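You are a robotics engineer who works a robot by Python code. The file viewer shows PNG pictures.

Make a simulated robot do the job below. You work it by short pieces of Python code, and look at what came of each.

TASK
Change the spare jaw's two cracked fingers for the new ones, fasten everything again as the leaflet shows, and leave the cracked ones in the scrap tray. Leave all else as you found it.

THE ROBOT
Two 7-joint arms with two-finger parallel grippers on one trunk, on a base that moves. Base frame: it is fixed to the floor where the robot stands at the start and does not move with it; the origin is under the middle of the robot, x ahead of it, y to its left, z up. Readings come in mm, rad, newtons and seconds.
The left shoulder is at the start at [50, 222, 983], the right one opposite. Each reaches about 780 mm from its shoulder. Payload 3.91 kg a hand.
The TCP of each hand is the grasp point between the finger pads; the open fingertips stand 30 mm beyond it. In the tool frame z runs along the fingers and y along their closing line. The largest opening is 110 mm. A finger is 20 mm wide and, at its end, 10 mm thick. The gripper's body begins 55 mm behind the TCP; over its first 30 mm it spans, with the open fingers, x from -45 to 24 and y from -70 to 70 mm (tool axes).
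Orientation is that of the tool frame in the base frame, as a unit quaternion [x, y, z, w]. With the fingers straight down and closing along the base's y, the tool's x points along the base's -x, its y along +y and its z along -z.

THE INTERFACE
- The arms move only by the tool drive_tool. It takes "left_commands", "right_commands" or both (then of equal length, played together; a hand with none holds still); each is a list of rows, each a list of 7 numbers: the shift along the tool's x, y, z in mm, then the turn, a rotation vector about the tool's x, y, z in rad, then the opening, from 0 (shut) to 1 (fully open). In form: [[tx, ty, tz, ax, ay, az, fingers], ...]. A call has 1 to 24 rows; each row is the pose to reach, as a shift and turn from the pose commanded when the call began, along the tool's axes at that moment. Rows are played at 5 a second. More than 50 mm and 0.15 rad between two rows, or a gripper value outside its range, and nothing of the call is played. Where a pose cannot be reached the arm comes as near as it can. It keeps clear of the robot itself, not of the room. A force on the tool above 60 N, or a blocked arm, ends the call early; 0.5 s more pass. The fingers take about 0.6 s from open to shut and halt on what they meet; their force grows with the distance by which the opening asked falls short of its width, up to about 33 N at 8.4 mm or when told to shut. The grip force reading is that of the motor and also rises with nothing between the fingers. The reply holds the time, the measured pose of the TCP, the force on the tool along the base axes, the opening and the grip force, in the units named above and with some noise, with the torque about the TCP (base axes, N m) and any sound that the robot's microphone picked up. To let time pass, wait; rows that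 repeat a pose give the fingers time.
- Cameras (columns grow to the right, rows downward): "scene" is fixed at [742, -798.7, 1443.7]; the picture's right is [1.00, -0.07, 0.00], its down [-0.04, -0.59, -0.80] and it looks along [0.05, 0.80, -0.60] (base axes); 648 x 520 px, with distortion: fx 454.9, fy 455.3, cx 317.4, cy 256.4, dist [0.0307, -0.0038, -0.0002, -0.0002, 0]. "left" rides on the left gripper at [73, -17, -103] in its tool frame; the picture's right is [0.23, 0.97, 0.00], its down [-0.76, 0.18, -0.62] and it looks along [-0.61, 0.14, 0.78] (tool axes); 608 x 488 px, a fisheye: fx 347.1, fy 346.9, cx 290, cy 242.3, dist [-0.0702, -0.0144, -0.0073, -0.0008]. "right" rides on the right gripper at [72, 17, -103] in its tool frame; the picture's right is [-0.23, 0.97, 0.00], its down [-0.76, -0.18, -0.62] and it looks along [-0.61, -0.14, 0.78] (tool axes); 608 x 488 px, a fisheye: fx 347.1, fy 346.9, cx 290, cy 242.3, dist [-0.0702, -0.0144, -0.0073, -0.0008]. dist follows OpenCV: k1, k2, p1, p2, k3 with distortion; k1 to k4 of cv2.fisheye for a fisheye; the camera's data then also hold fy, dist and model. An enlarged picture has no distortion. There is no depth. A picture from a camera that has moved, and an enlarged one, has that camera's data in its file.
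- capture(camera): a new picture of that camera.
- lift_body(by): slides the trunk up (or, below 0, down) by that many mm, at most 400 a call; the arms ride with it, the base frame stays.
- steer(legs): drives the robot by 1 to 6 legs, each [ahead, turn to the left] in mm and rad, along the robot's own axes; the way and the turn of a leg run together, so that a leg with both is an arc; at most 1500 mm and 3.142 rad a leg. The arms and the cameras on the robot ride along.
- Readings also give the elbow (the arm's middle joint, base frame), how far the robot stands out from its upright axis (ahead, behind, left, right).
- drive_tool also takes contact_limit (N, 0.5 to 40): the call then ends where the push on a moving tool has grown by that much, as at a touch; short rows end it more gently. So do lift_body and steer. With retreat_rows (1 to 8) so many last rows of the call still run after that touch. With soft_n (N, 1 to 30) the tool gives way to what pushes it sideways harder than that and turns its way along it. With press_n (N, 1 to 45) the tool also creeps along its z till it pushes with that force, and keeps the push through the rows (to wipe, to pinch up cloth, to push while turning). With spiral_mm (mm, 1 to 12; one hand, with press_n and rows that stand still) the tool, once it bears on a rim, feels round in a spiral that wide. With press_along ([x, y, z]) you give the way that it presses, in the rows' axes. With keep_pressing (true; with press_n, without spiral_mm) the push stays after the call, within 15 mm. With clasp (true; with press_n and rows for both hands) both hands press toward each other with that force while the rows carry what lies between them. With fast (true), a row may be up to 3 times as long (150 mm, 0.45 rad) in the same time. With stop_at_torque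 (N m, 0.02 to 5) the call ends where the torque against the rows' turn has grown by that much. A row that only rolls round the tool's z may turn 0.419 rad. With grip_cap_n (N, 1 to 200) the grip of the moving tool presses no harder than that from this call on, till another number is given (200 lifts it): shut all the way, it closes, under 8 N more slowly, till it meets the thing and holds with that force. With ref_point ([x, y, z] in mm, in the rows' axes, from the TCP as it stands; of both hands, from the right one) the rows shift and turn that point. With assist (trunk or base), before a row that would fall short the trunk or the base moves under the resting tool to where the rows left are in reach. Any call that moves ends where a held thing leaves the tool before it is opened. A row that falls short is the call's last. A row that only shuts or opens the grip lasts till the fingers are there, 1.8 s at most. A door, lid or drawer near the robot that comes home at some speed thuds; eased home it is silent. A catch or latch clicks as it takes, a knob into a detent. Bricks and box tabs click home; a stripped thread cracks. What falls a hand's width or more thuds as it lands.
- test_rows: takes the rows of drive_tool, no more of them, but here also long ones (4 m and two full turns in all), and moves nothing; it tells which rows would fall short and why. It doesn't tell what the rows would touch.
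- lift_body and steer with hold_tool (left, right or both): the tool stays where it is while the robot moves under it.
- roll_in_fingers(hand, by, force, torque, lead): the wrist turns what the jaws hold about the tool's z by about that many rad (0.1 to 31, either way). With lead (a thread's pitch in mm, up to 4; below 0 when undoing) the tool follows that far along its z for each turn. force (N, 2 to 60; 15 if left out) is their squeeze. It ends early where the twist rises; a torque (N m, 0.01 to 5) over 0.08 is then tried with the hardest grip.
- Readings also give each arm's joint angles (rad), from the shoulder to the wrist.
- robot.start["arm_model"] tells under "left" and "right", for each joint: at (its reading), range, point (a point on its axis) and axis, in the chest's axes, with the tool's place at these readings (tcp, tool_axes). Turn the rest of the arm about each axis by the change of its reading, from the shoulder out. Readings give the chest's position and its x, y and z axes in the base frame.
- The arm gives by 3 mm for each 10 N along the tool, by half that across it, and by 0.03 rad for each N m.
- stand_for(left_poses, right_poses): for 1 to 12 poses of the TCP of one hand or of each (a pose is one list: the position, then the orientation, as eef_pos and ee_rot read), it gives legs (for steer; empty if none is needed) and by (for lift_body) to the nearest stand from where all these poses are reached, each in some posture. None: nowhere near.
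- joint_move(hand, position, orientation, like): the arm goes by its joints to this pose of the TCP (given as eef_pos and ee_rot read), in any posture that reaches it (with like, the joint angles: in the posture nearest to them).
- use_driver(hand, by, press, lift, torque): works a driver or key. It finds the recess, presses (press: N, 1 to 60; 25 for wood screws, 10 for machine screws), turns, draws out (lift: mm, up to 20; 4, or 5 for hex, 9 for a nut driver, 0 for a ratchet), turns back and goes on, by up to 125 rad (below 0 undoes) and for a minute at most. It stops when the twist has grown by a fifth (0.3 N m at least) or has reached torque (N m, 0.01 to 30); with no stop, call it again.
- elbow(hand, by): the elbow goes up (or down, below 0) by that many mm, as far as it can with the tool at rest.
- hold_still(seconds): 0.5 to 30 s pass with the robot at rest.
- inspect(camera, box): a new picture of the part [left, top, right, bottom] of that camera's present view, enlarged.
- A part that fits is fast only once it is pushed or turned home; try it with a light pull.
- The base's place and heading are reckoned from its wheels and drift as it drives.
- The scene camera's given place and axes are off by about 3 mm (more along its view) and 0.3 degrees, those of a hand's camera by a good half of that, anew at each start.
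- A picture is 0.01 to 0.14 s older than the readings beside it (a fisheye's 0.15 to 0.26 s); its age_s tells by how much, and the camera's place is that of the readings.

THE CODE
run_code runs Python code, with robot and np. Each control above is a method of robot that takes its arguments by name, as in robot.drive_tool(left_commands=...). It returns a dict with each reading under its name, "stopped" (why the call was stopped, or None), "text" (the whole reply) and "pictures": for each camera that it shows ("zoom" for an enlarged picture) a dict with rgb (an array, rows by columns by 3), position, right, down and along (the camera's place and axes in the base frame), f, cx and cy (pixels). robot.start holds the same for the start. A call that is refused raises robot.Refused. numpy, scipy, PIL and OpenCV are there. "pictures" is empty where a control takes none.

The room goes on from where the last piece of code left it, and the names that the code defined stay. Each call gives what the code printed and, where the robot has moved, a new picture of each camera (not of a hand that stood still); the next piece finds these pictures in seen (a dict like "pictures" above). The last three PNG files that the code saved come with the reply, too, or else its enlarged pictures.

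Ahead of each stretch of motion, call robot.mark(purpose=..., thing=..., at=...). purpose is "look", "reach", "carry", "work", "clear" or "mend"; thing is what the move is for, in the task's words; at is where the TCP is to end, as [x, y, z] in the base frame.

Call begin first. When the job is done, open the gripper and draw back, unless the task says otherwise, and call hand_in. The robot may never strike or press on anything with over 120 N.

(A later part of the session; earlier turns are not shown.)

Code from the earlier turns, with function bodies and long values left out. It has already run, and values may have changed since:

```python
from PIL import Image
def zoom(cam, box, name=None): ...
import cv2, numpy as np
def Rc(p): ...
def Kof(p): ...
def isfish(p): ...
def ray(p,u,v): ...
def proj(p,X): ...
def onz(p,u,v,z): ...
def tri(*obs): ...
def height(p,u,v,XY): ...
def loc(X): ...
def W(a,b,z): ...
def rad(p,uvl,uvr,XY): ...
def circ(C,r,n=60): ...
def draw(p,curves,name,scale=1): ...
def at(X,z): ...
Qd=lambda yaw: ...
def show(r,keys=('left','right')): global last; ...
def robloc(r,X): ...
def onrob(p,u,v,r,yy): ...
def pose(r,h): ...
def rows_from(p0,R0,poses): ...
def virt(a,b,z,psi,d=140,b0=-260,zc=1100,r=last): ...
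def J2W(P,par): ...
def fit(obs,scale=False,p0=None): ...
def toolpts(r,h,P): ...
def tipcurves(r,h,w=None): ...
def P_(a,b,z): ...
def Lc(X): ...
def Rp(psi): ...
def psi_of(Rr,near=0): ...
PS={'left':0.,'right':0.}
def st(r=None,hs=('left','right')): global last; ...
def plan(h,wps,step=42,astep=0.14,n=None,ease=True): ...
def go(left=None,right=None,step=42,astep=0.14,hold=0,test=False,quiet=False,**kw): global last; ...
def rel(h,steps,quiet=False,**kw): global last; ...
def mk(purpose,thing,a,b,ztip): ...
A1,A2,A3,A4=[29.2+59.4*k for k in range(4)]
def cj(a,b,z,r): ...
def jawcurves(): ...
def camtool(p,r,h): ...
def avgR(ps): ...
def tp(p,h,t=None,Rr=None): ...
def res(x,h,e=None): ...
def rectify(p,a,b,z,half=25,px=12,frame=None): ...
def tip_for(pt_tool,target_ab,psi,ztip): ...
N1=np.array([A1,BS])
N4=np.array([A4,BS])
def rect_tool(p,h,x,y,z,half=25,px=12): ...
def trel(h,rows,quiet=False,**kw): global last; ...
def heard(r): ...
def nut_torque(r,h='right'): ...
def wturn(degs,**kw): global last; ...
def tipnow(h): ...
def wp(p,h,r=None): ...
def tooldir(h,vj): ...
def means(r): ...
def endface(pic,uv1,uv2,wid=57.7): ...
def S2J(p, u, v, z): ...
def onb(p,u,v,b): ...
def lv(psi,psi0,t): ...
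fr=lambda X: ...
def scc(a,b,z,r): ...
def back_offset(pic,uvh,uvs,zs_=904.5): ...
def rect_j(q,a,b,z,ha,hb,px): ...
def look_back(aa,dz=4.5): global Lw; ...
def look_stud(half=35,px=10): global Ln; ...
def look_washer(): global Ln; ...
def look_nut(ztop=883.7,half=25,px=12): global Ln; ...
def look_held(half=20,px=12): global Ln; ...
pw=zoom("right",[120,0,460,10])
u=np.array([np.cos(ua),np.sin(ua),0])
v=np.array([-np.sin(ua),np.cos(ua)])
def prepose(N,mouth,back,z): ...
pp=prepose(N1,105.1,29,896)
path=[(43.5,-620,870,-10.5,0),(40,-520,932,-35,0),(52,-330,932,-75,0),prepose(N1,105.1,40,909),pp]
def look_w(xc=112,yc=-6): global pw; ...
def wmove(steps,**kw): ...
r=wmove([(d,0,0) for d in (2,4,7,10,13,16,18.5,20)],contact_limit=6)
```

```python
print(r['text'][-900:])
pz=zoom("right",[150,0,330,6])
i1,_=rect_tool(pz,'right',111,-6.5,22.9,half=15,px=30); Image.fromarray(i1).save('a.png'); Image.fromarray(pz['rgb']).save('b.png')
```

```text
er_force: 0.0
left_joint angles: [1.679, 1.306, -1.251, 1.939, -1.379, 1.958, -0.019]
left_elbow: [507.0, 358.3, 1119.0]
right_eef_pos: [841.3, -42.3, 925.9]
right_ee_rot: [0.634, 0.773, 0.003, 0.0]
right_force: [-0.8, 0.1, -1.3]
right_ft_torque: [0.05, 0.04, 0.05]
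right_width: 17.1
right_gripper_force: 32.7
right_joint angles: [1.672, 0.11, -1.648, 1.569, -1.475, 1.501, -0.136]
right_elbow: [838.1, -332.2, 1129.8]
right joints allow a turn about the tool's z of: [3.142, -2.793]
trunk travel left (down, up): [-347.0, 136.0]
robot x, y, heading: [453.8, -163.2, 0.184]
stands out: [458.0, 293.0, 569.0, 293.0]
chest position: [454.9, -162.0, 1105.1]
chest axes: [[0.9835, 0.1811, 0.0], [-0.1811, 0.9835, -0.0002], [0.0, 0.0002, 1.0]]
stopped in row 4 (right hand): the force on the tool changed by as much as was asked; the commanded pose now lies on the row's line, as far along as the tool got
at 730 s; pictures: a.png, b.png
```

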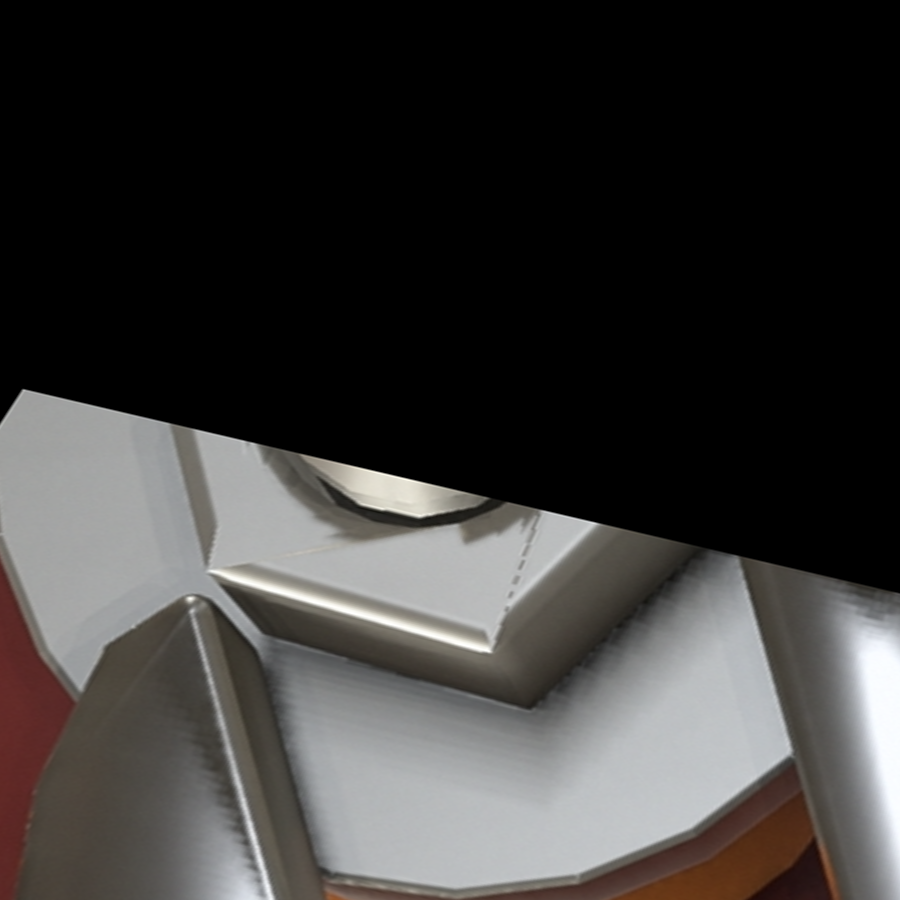

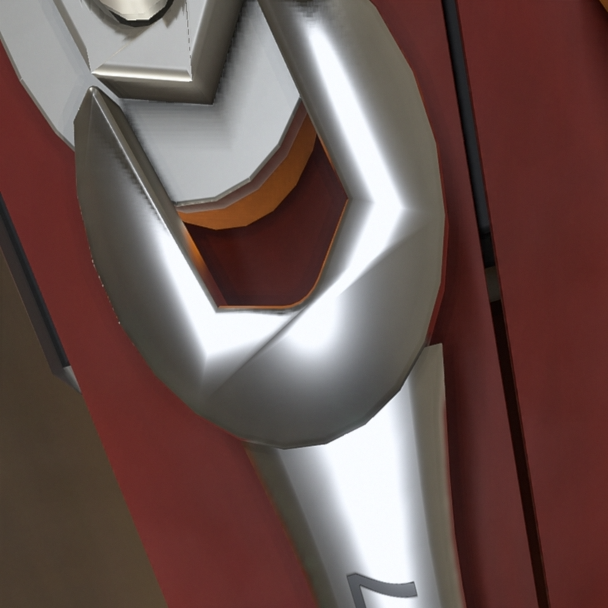

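```python
r=wmove([(0.6,0.2,-0.4),(1.2,0.6,-0.4),(1.6,-0.1,-0.4),(2.2,0.3,-0.4),(3.5,0.2,-0.4),(6,0.2,-0.4),(10,0.2,-0.4),(14,0.2,-0.4),(17,0.2,-0.4),(18.6,0.2,-0.4)],contact_limit=10)
look_w(100,-4)
```

```text
t 732.1 stopped: None
 right: tcp [  33.   -196.49  925.25] tip [  33.08 -196.5   895.25] psi -89.34 lean(mrad) [ 2.8 -0.2] F [-0.9 -2.7 -1.1] T [-0.03  0.01  0.12] w 17.1 g 33.3 j [1.67, 0.05, -1.64, 1.53, -1.47, 1.51, -0.12]
23.75097018587178
at 732 s; pictures: scene, right, a.png
```

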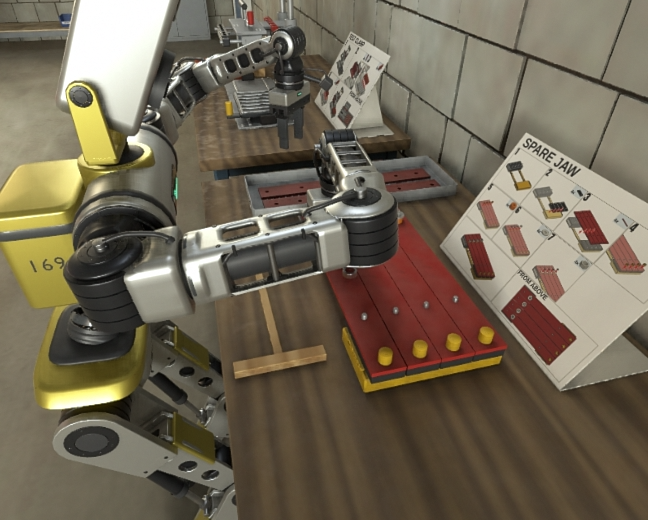

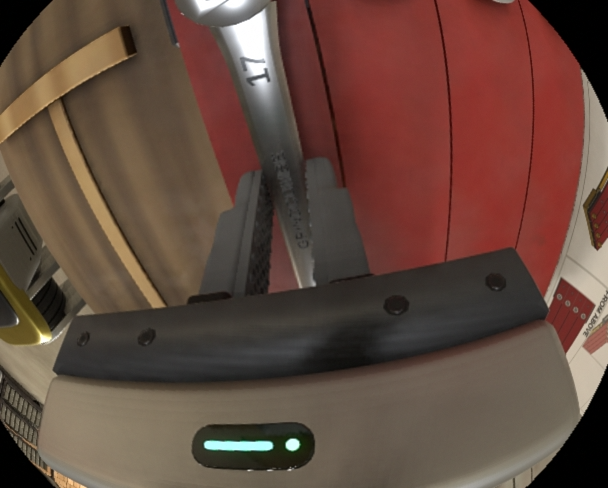

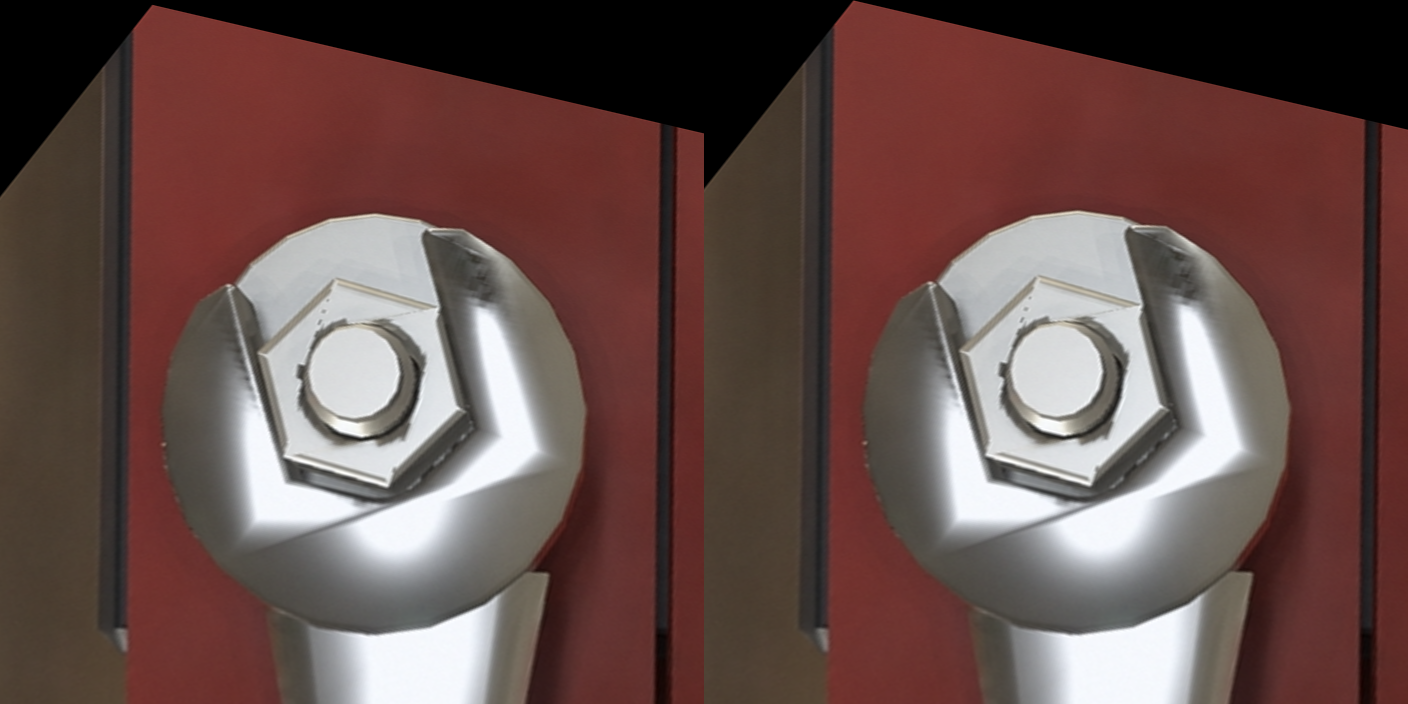

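```python
NC=np.array([97.3,-3.0,26.0])
mk('work','near nut',*prepose(N1,85,0,895)[:3])
r=wturn([-1.2*(i+1) for i in range(24)],contact_limit=8)
look_w(100,-4)
```

```text
psi -117.0 torque 0.21 F [0.0, -2.4, -0.4] T [-0.09, -0.05, 0.15] w 16.9 slot [ 30.6 -99.  898.4] stopped in row 24 (right hand): the force on the tool changed by as much as was asked; the commanded pose now lies on the row's line, as far along as the tool got
23.453070075768323
at 738 s; pictures: scene, right, a.png
```

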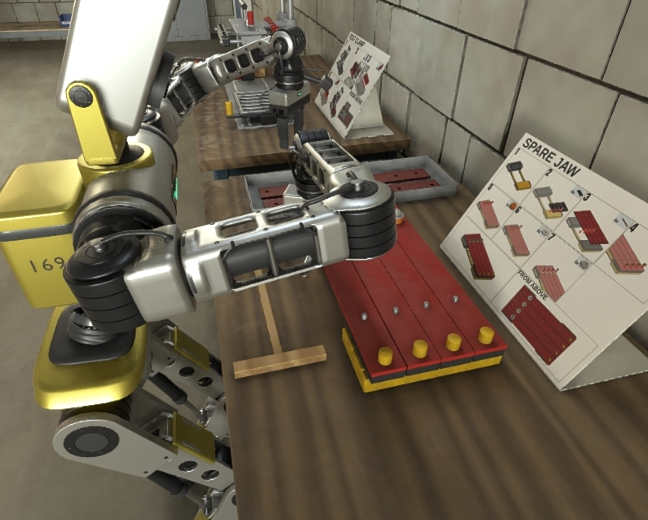

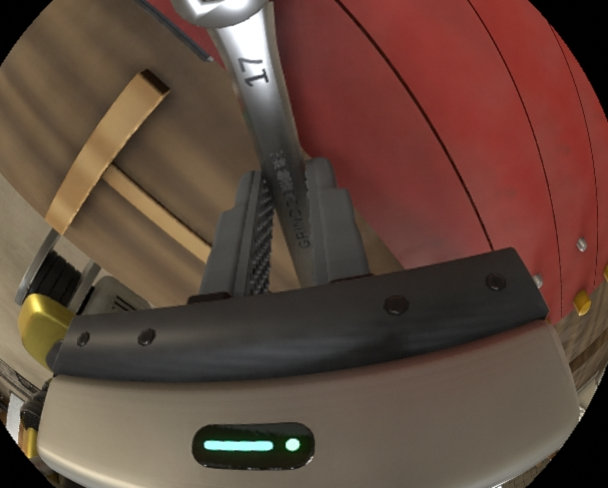

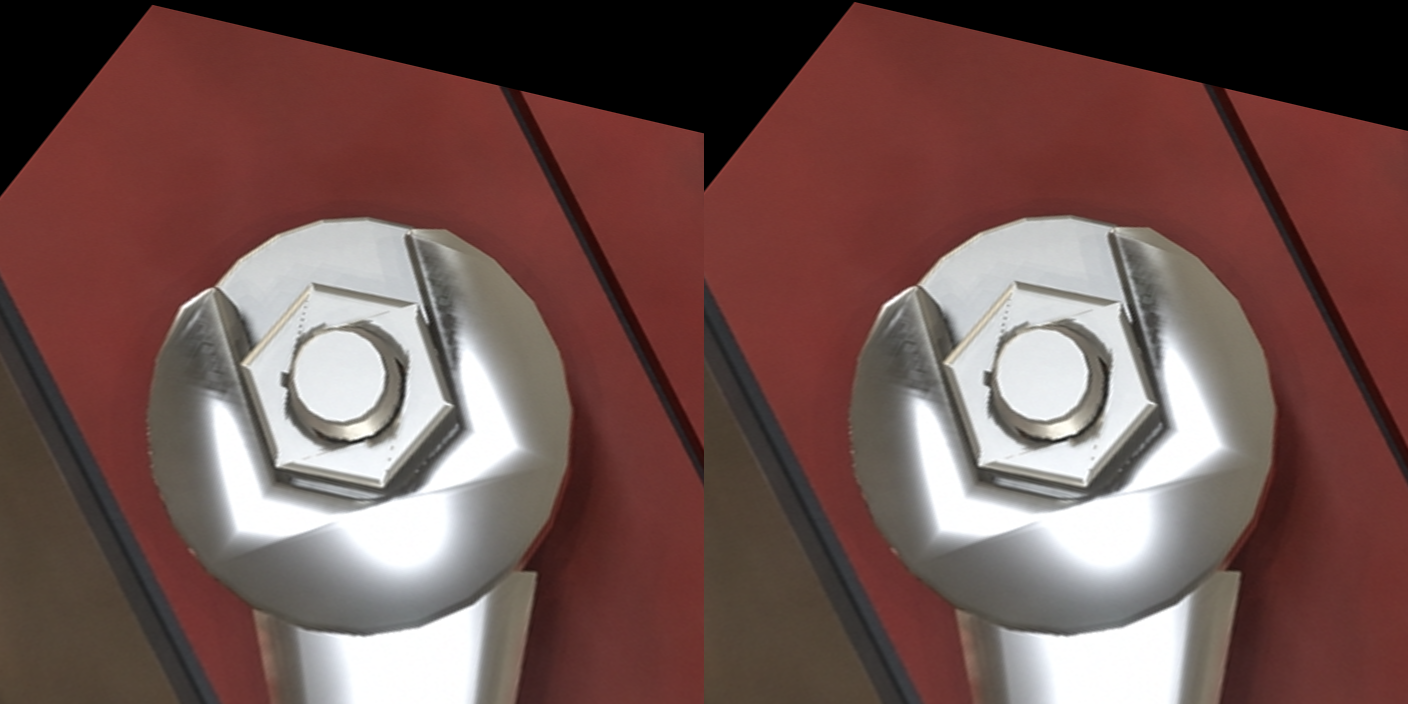

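```python
r=wturn([-1,-2,-3,-3,-3,-3]); means(r)
look_w(100,-4)
```

```text
psi -119.3 torque 1.06 F [3.4, -4.2, 0.4] T [-0.15, -0.14, 0.62] w 17.2 slot [  32.6 -100.1  899.4] None
['left_mean force: [-0.18, -0.18, 0.29]', 'right_mean force: [4.61, -4.2, 0.33]']
23.853309073523405
at 739 s; pictures: scene, a.png
```

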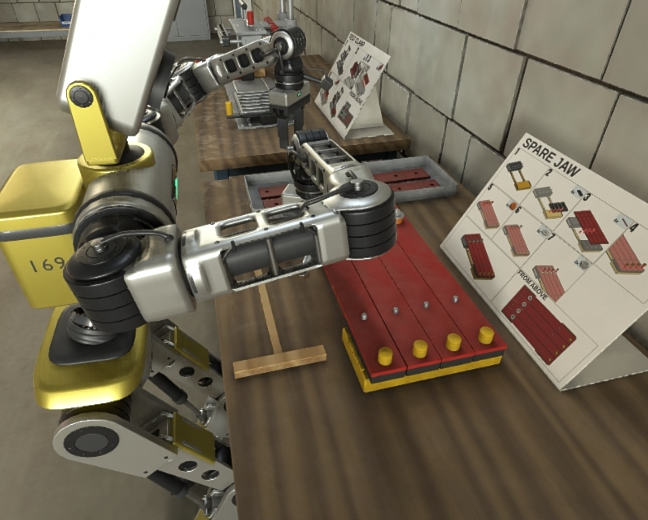

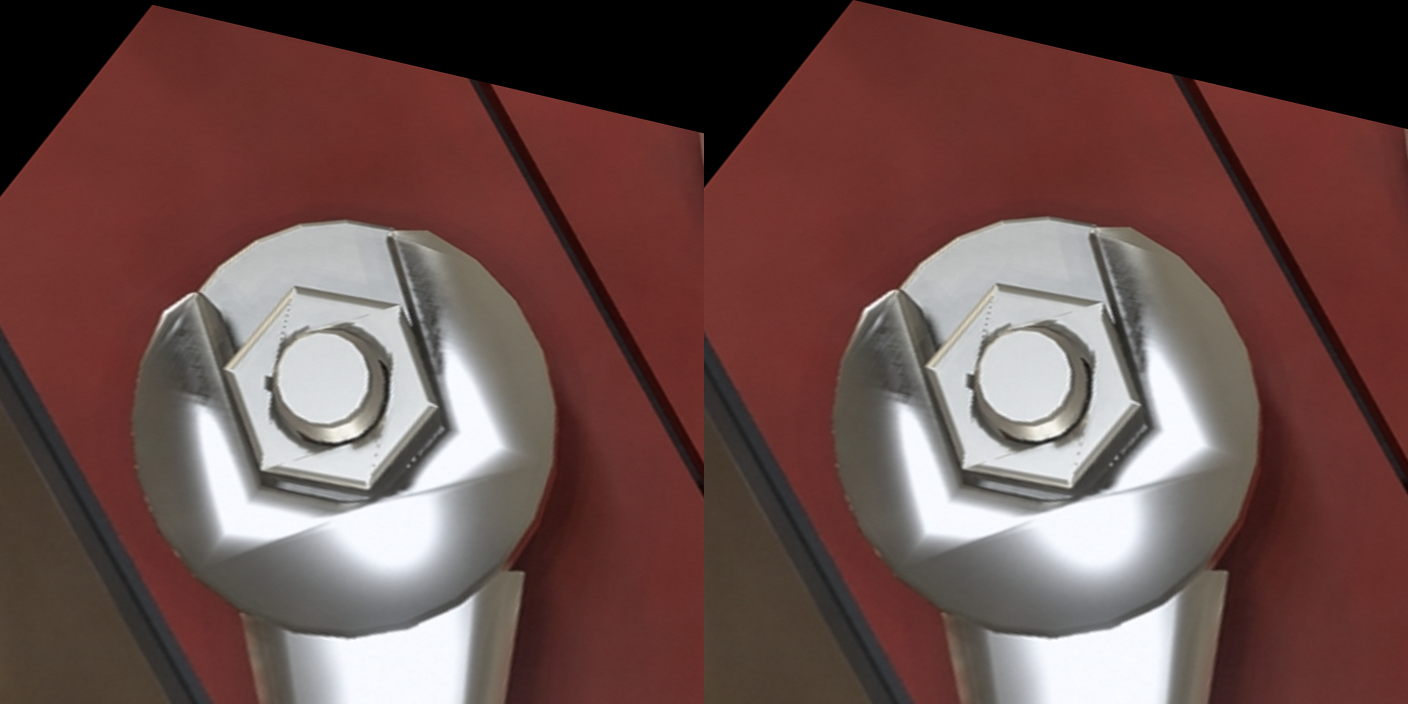

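```python
mk('clear','near nut',*prepose(N1,81,26,895)[:3])
r=wturn([3,5.6,5.6])
r=wmove([(-3,0,0),(-9,0,0),(-16,0,0),(-23,0,-0.5)],contact_limit=12)
if not r['stopped']:
    N4r=np.array(N4)+[0.5,0]
    pp=prepose(N4r,81.2,27,895.6)
    mk('reach','far nut',*pp[:3])
    r=go(right=[prepose(np.array(N1)+[14,0],81.2,40,910),prepose(np.array(N4r)-[20,0],81.2,42,910),pp],hold=3)
look_w(110,-6)
```

```text
psi -114.6 torque -0.06 F [-1.8, -5.2, -0.9] T [-0.04, 0.03, 0.01] w 17.2 slot [ 29.5 -98.1 899. ] None
t 741.2 stopped: None
 right: tcp [  -8.75 -210.43  925.15] tip [  -8.61 -210.43  895.15] psi -114.68 lean(mrad) [4.5 0.1] F [ 1.  -0.7 -0.8] T [ 0.01 -0.01 -0.01] w 17.2 g 32.8 j [1.7, 0.12, -1.65, 1.74, -1.46, 1.49, 0.47]
t 743.1 stopped: None
 right: tcp [ 165.89 -211.22  926.75] tip [ 166.05 -211.27  896.75] psi -113.77 lean(mrad) [ 5.4 -1.7] F [ 0.4 -0.4 -1.4] T [-0.02  0.01  0.  ] w 17.2 g 33.1 j [1.64, -0.1, -1.65, 0.84, -1.47, 1.55, -0.22]
25.2513295701458
at 743 s; pictures: scene, right, a.png
```

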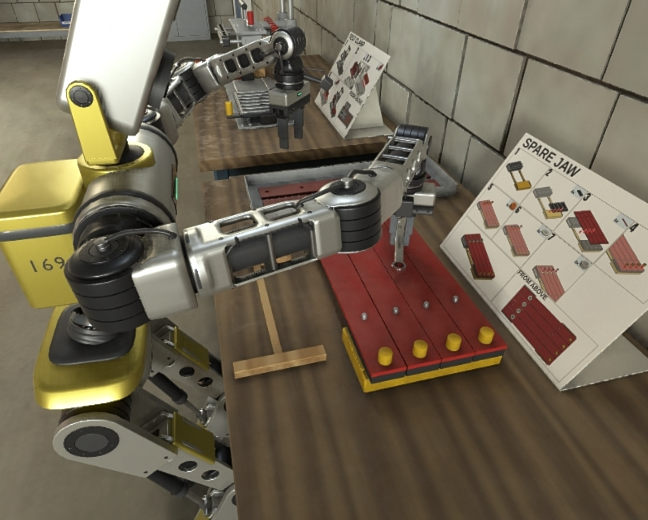

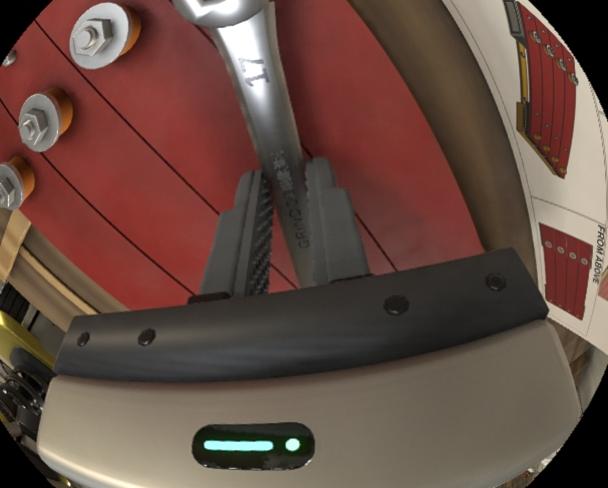

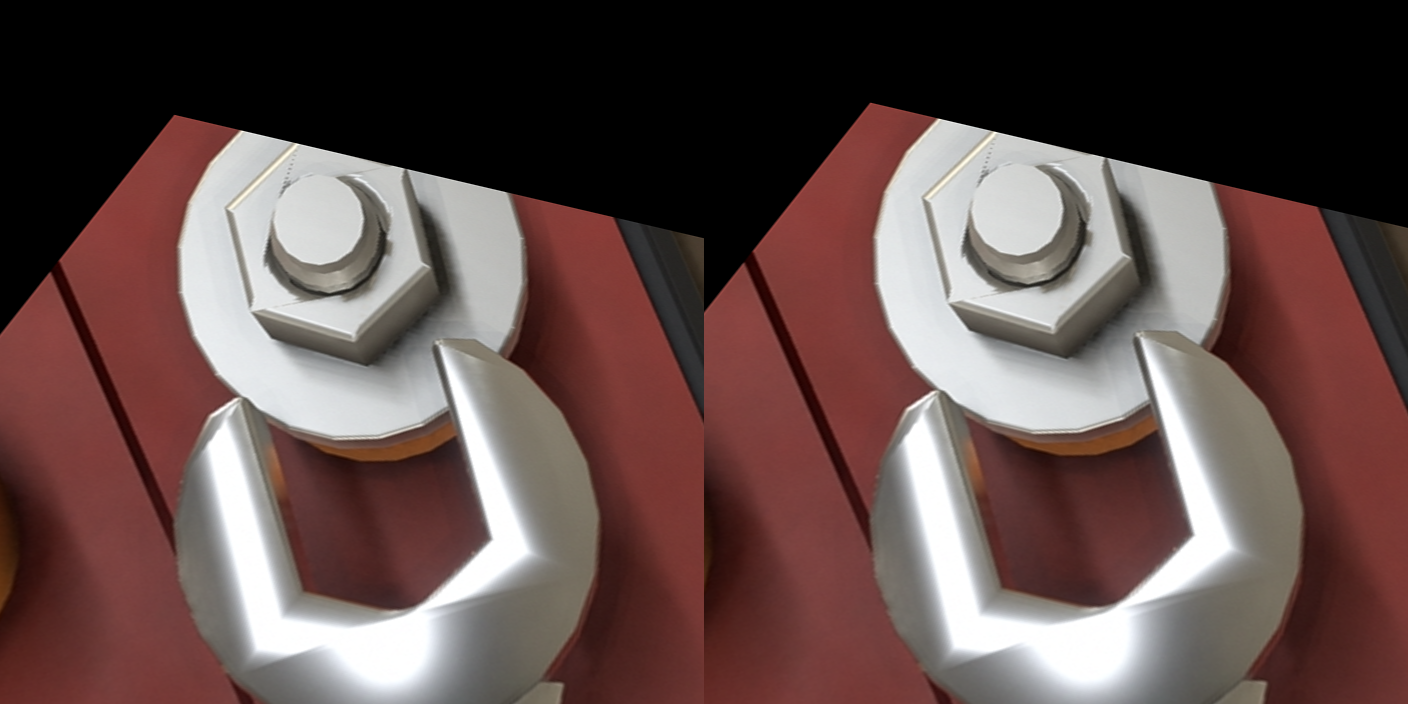

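```python
SC=np.array([95.4,-3.4,22.9]); ua=np.radians(-15.8); u=np.array([np.cos(ua),np.sin(ua),0]); v=np.array([-np.sin(ua),np.cos(ua)])
a_=np.radians(-14.3); u2=np.array([np.cos(a_),np.sin(a_)]); v2=np.array([-np.sin(a_),np.cos(a_)])
r=trel('right',[tuple(du*u2+1.33*v2)+(dz,0.026,0) for du,dz in ((3,1),(6.5,1.4),(6.5,1.4),(6.5,1.4))],ref_point=[float(x) for x in SC])
look_w(108,-6)
```

```text
t 744.1 stopped: None
 right: tcp [ 166.6  -203.72  924.65] tip [ 166.68 -203.75  894.65] psi -115.16 lean(mrad) [ 2.7 -0.9] F [ 0.5  0.  -1. ] T [-0.01 -0.03 -0.05] w 17.2 g 33.3 j [1.63, -0.14, -1.65, 0.8, -1.47, 1.55, -0.21]
23.15097017338735
at 744 s; pictures: scene, right, a.png
```

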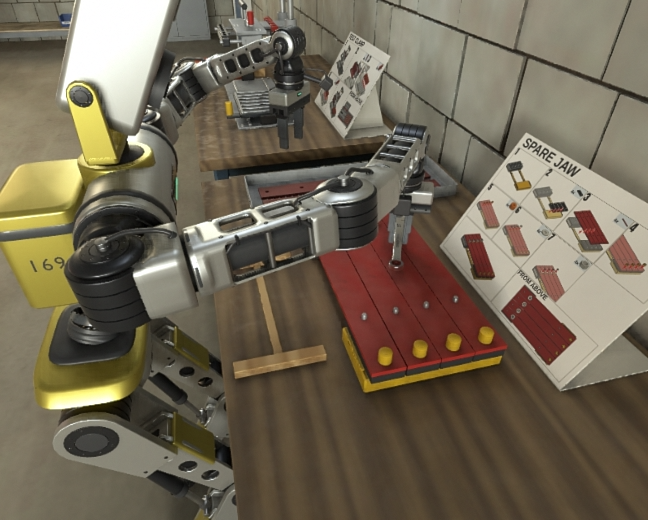

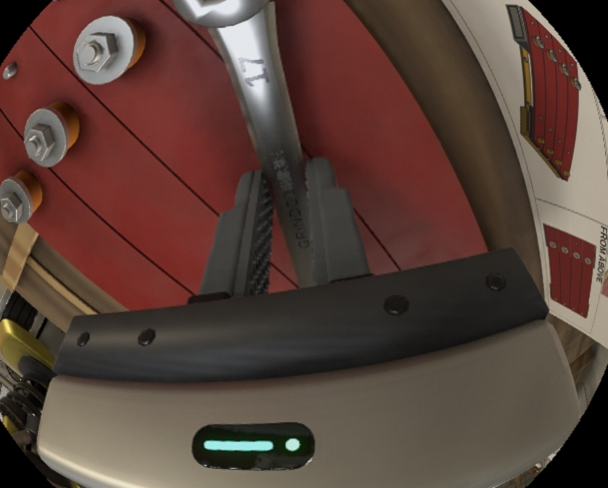

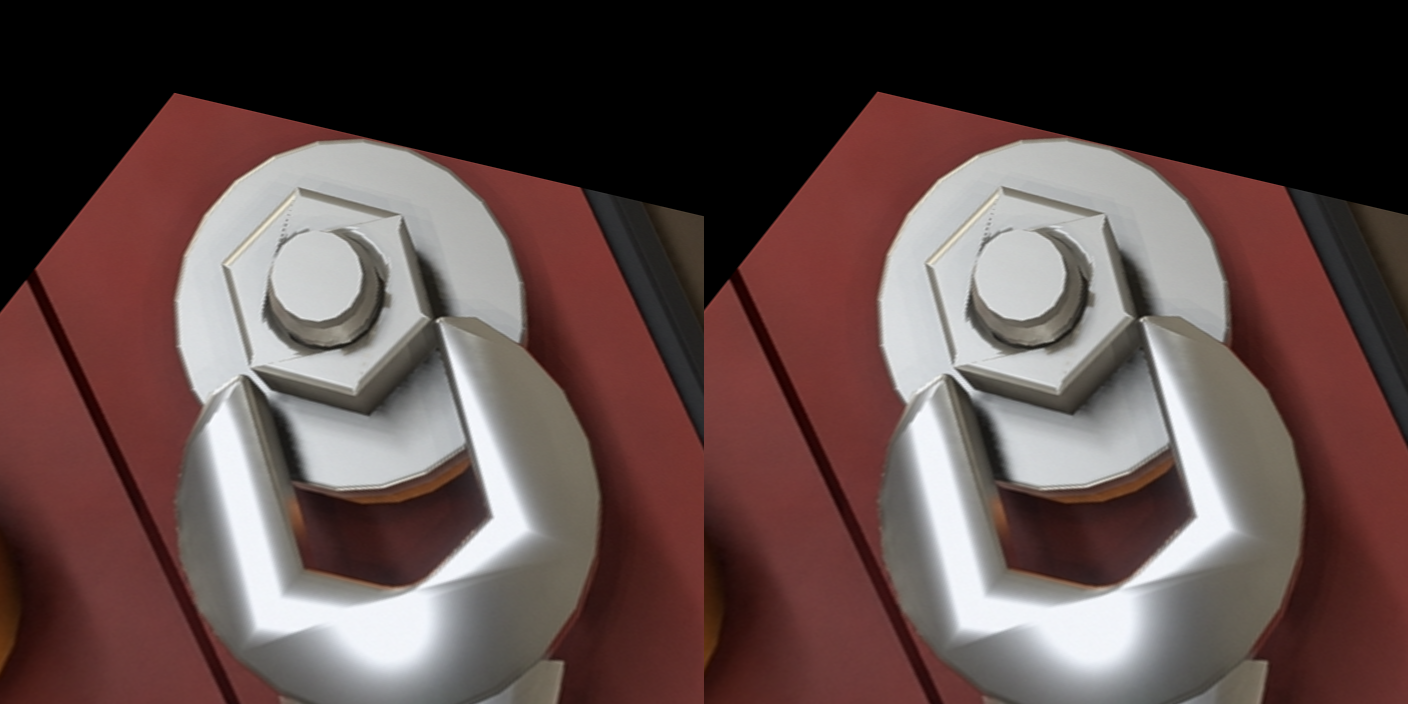

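```python
r=wmove([(0.5,0.2,-0.3),(1.1,0.5,-0.3),(1.6,-0.2,-0.3),(2.2,0.2,-0.3),(3.5,0.15,-0.3),(6,0.15,-0.3),(10,0.15,-0.3),(14,0.15,-0.3),(16.2,0.15,-0.3),(17.4,0.15,-0.3)],contact_limit=10)
look_w(100,-4)
```

```text
t 746.5 stopped: None
 right: tcp [ 169.14 -189.34  923.25] tip [ 169.22 -189.37  893.25] psi -114.91 lean(mrad) [ 2.7 -0.9] F [-0.5 -0.5 -1.3] T [-0.01 -0.01  0.02] w 17.2 g 33.3 j [1.63, -0.22, -1.65, 0.68, -1.47, 1.55, -0.25]
21.750970068212382
at 747 s; pictures: scene, right, a.png
```

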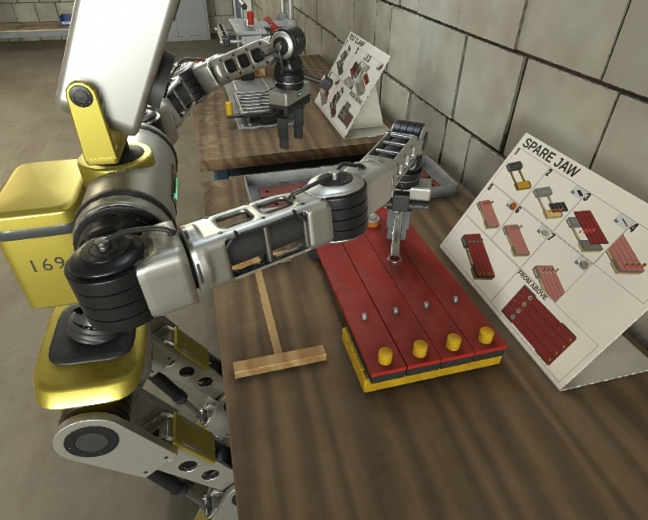

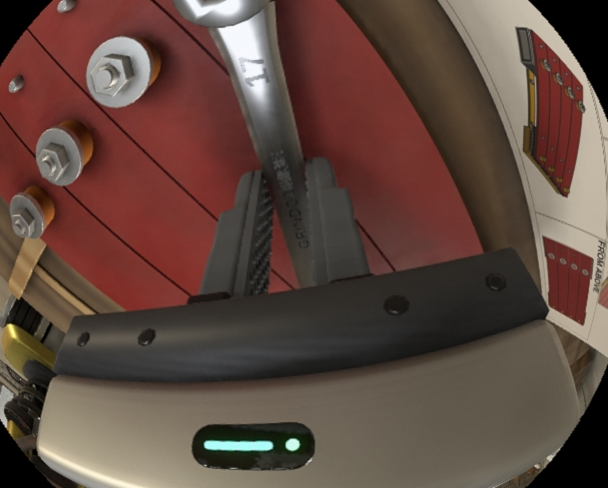

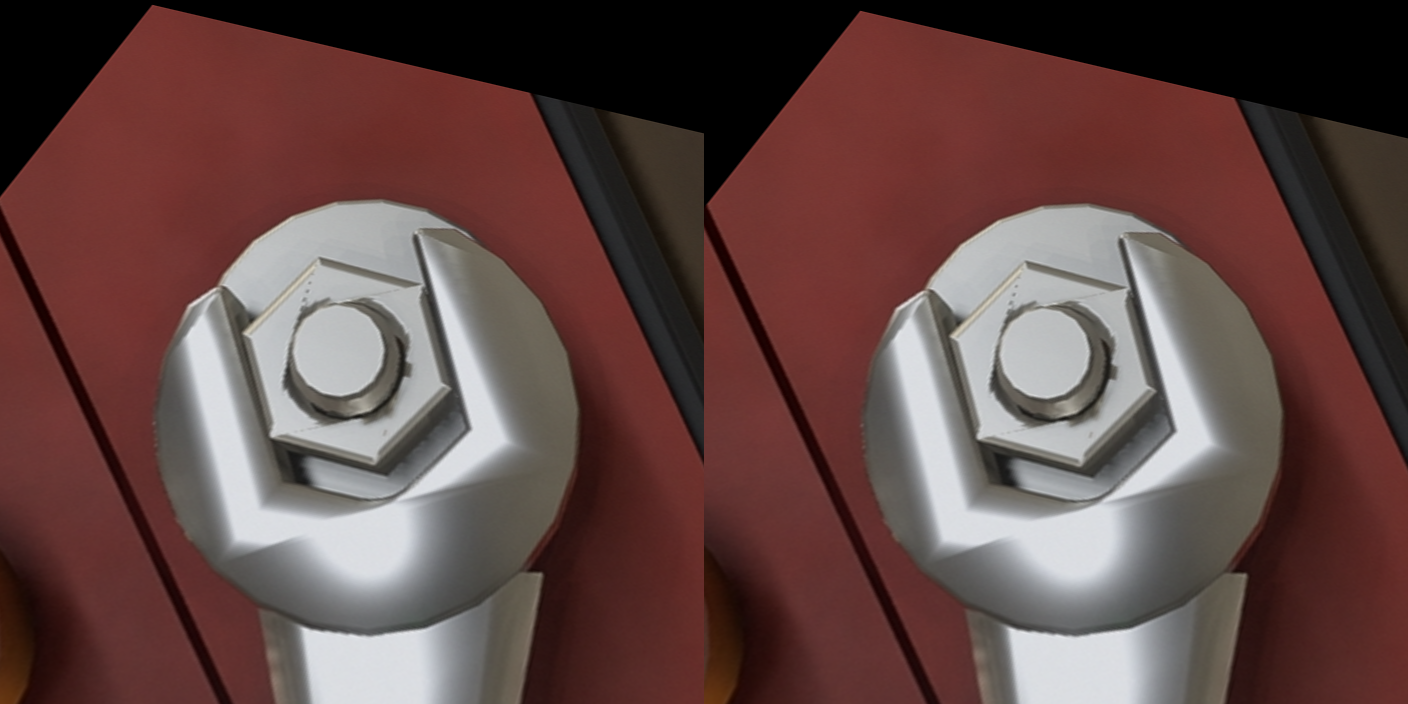

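```python
NC=np.array([99.2,-4.4,26.0])
mk('work','far nut',*prepose(N4,60,0,894.5)[:3])
r=wturn([-1.3*(i+1) for i in range(24)],contact_limit=8)
look_w(100,-4)
```

```text
psi -145.2 torque 1.04 F [4.2, -2.5, -1.6] T [-0.01, -0.14, 0.56] w 17.1 slot [209.  -96.6 898.7] None
22.95115020051128
at 752 s; pictures: scene, right, a.png
```

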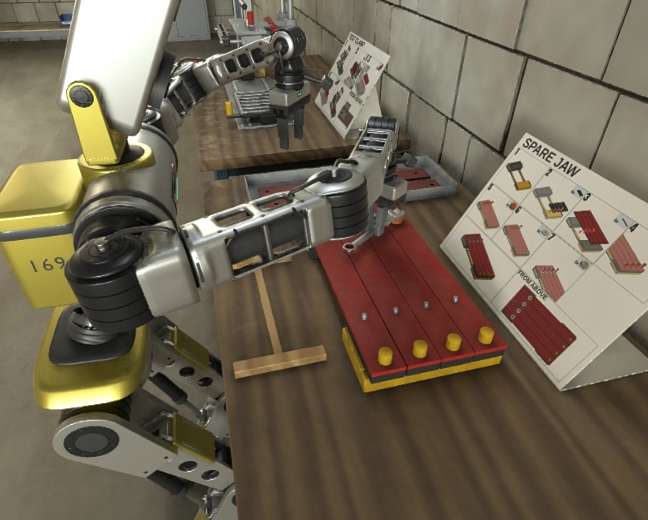

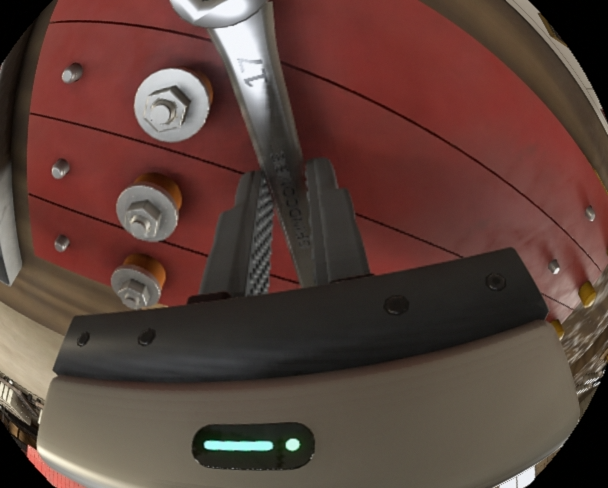

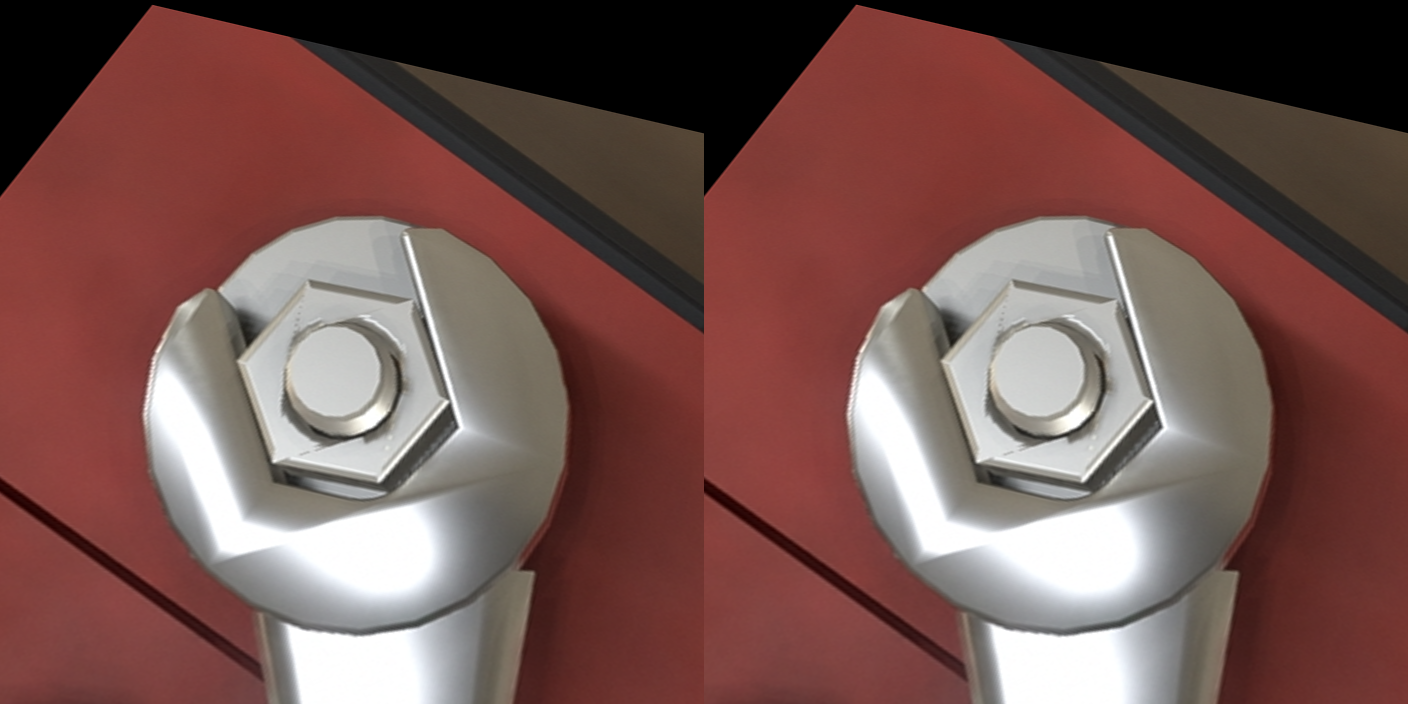

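```python
NC=np.array([97.4,-4.6,26.0])
r=wturn([-1,-2,-2,-2,-2]); means(r)
look_w(100,-4)
```

```text
psi -147.6 torque 1.19 F [6.7, -3.0, -0.8] T [0.1, -0.15, 0.52] w 17.2 slot [207.9 -97.8 900.8] None
['left_mean force: [-0.18, -0.1, -0.08]', 'right_mean force: [6.06, -2.7, -1.48]']
25.052349634587927
at 753 s; pictures: scene, a.png
```

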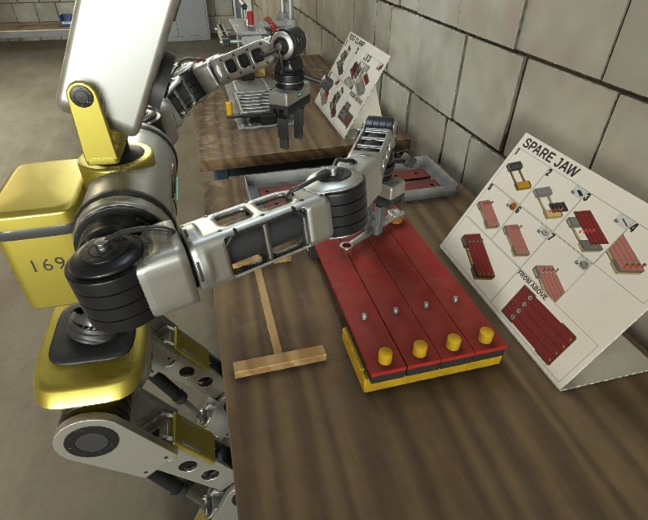

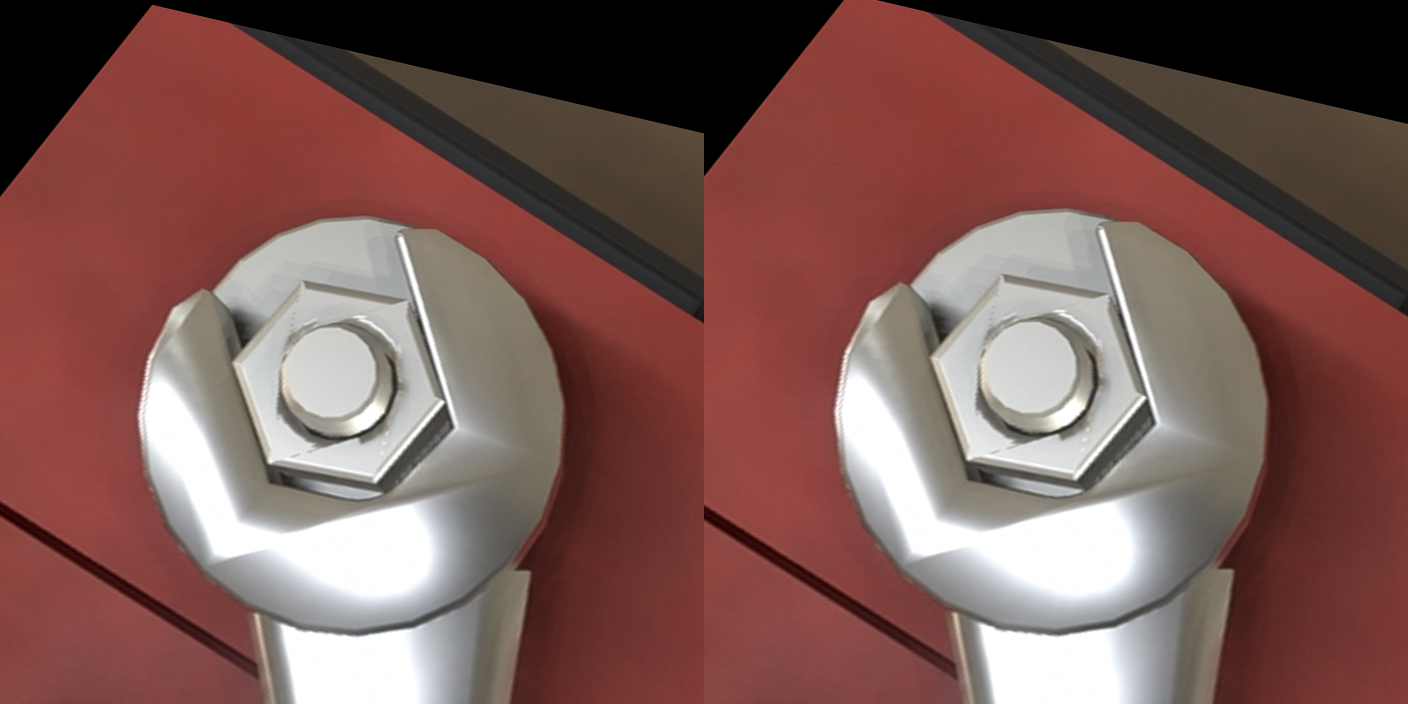

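```python
mk('clear','far nut',*prepose(N4,52.5,26,895)[:3])
r=wturn([3,5.6,5.6])
r=wmove([(-3,0,0),(-9,0,0),(-16,0,0),(-23,0,-0.5)],contact_limit=12)
if not r['stopped']:
    t=tipnow('right'); ps=PS['right']
    path=[(t[0]-8,t[1]-14,922,ps+2,0),(75,-330,938,-95,0),(45,-530,928,-35,0),(43,-615,868,-11.3,0),(43,-620.5,829,-11.2,0)]
    mk('carry','wrench',43,-620.5,818.5)
    r=go(right=path,hold=1)
    for b,n in (([296,195,424,250],'a.png'),): zoom('scene',b,n)
```

```text
psi -143.0 torque 0.02 F [0.4, -1.4, -0.8] T [-0.02, -0.09, -0.1] w 16.9 slot [206.9 -97.8 898.4] None
t 754.8 stopped: None
 right: tcp [ 116.18 -178.24  924.65] tip [ 116.05 -178.2   894.65] psi -142.88 lean(mrad) [-4.3  1. ] F [-0.1  1.  -0.8] T [-0.04  0.03  0.02] w 16.9 g 33.0 j [1.65, -0.1, -1.66, 1.04, -1.45, 1.53, 0.49]
t 759.2 stopped: None
 right: tcp [  44.5  -620.33  859.45] tip [  44.56 -620.34  829.45] psi -11.01 lean(mrad) [ 2.  -0.4] F [-0.4 -0.1 -1.1] T [ 0.03 -0.06  0.02] w 16.9 g 33.1 j [1.45, 1.25, -1.61, 1.83, -1.65, 1.43, -2.38]
at 759 s; pictures: scene, right, a.png
```

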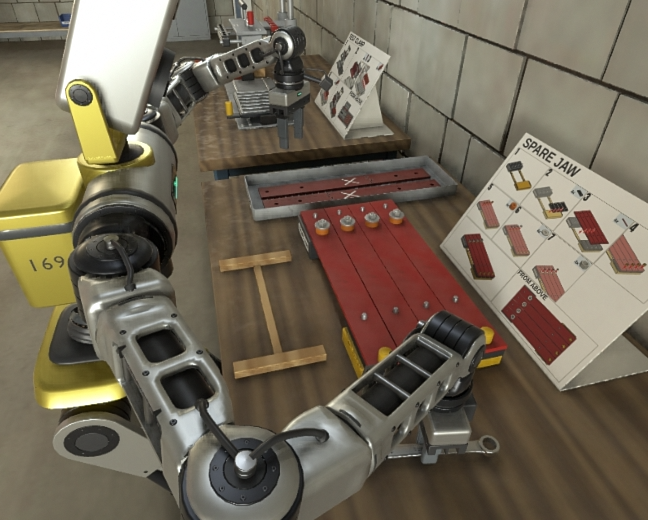

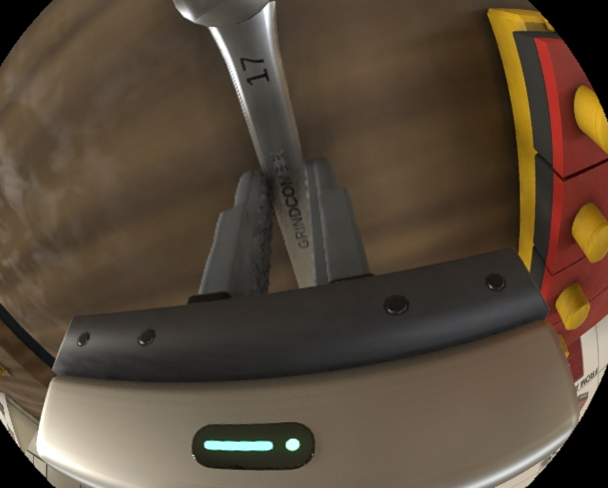

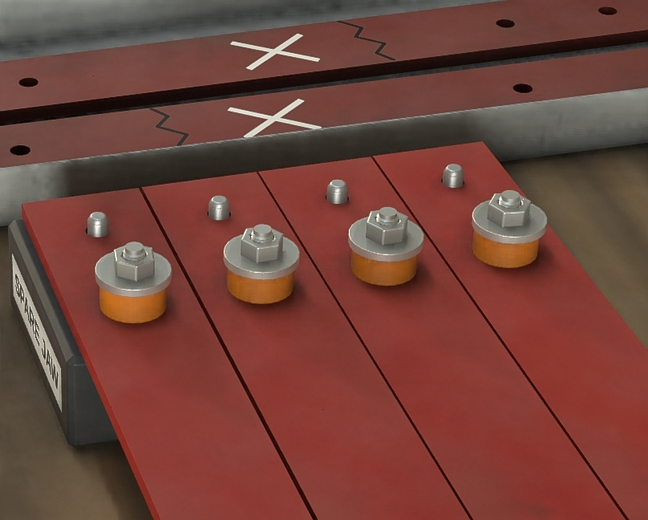

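```python
ims=[]
for a in (A1,A2,A3,A4):
    pc=robot.capture(camera='scene')['pictures']['scene'] if not ims else pc
    c=proj(pc,np.array([P_(a,-98,895)]))[0]
    z=zoom('scene',[int(c[0]-16),int(c[1]-16),int(c[0]+16),int(c[1]+16)])['rgb']
    h,w=z.shape[:2]; ims.append(cv2.resize(z[:,(w-h)//2:(w+h)//2],(400,400),interpolation=cv2.INTER_CUBIC))
Image.fromarray(np.hstack(ims)).save('a.png')
```

```text
at 759 s; pictures: a.png
```

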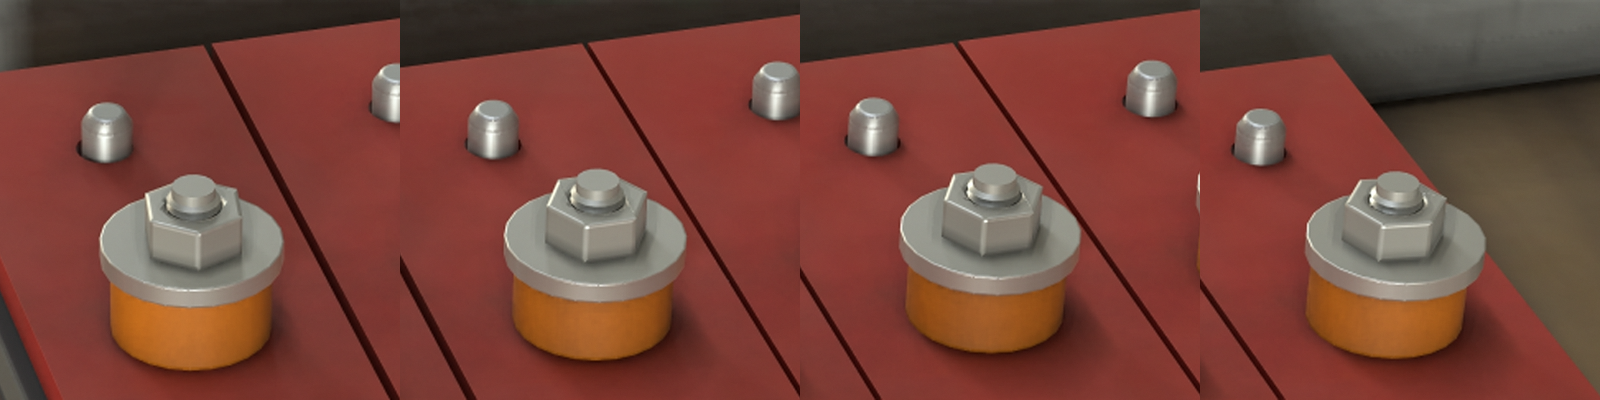

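```python
r=rel('right',[(-0.5,0,-4,0),(-1,0,-7.5,0),(-1,0,-9.5,0),(-1,0,-10.8,0),(-1,0,-11.6,0)],contact_limit=4)
mk('clear','wrench',10,-640,965)
r=rel('right',[(0,0,0,34),(0,0,0.5,38)],quiet=True)
t=tipnow('right')
r=go(right=[(t[0],t[1],860,-11,44),(10,-640,965,-11,60)])
pc=robot.capture(camera='scene')['pictures']['scene']
Image.fromarray(np.hstack([robot.start['pictures']['scene']['rgb'],pc['rgb']])).save('a.png')
zoom('scene',[235,140,475,240],'b.png'); zoom('scene',[325,280,525,410],'c.png');
```

```text
t 760.6 stopped: None
 right: tcp [  45.69 -619.44  850.15] tip [  45.75 -619.45  820.15] psi -11.01 lean(mrad) [ 2.  -0.4] F [-0.3 -0.1  2.4] T [-0.02  0.06 -0.05] w 16.9 g 33.0 j [1.43, 1.25, -1.62, 1.82, -1.66, 1.4, -2.38]
t 763.2 stopped: None
 right: tcp [   8.05 -641.18  994.45] tip [   8.14 -641.07  964.45] psi -11.01 lean(mrad) [2.7 3.5] F [ 0.  -0.4 -0.2] T [ 0.02 -0.    0.01] w 60.0 g 0.0 j [1.73, 1.38, -1.47, 1.92, -1.45, 1.8, -2.41]
at 763 s; pictures: scene, right, a.png, b.png, c.png
```

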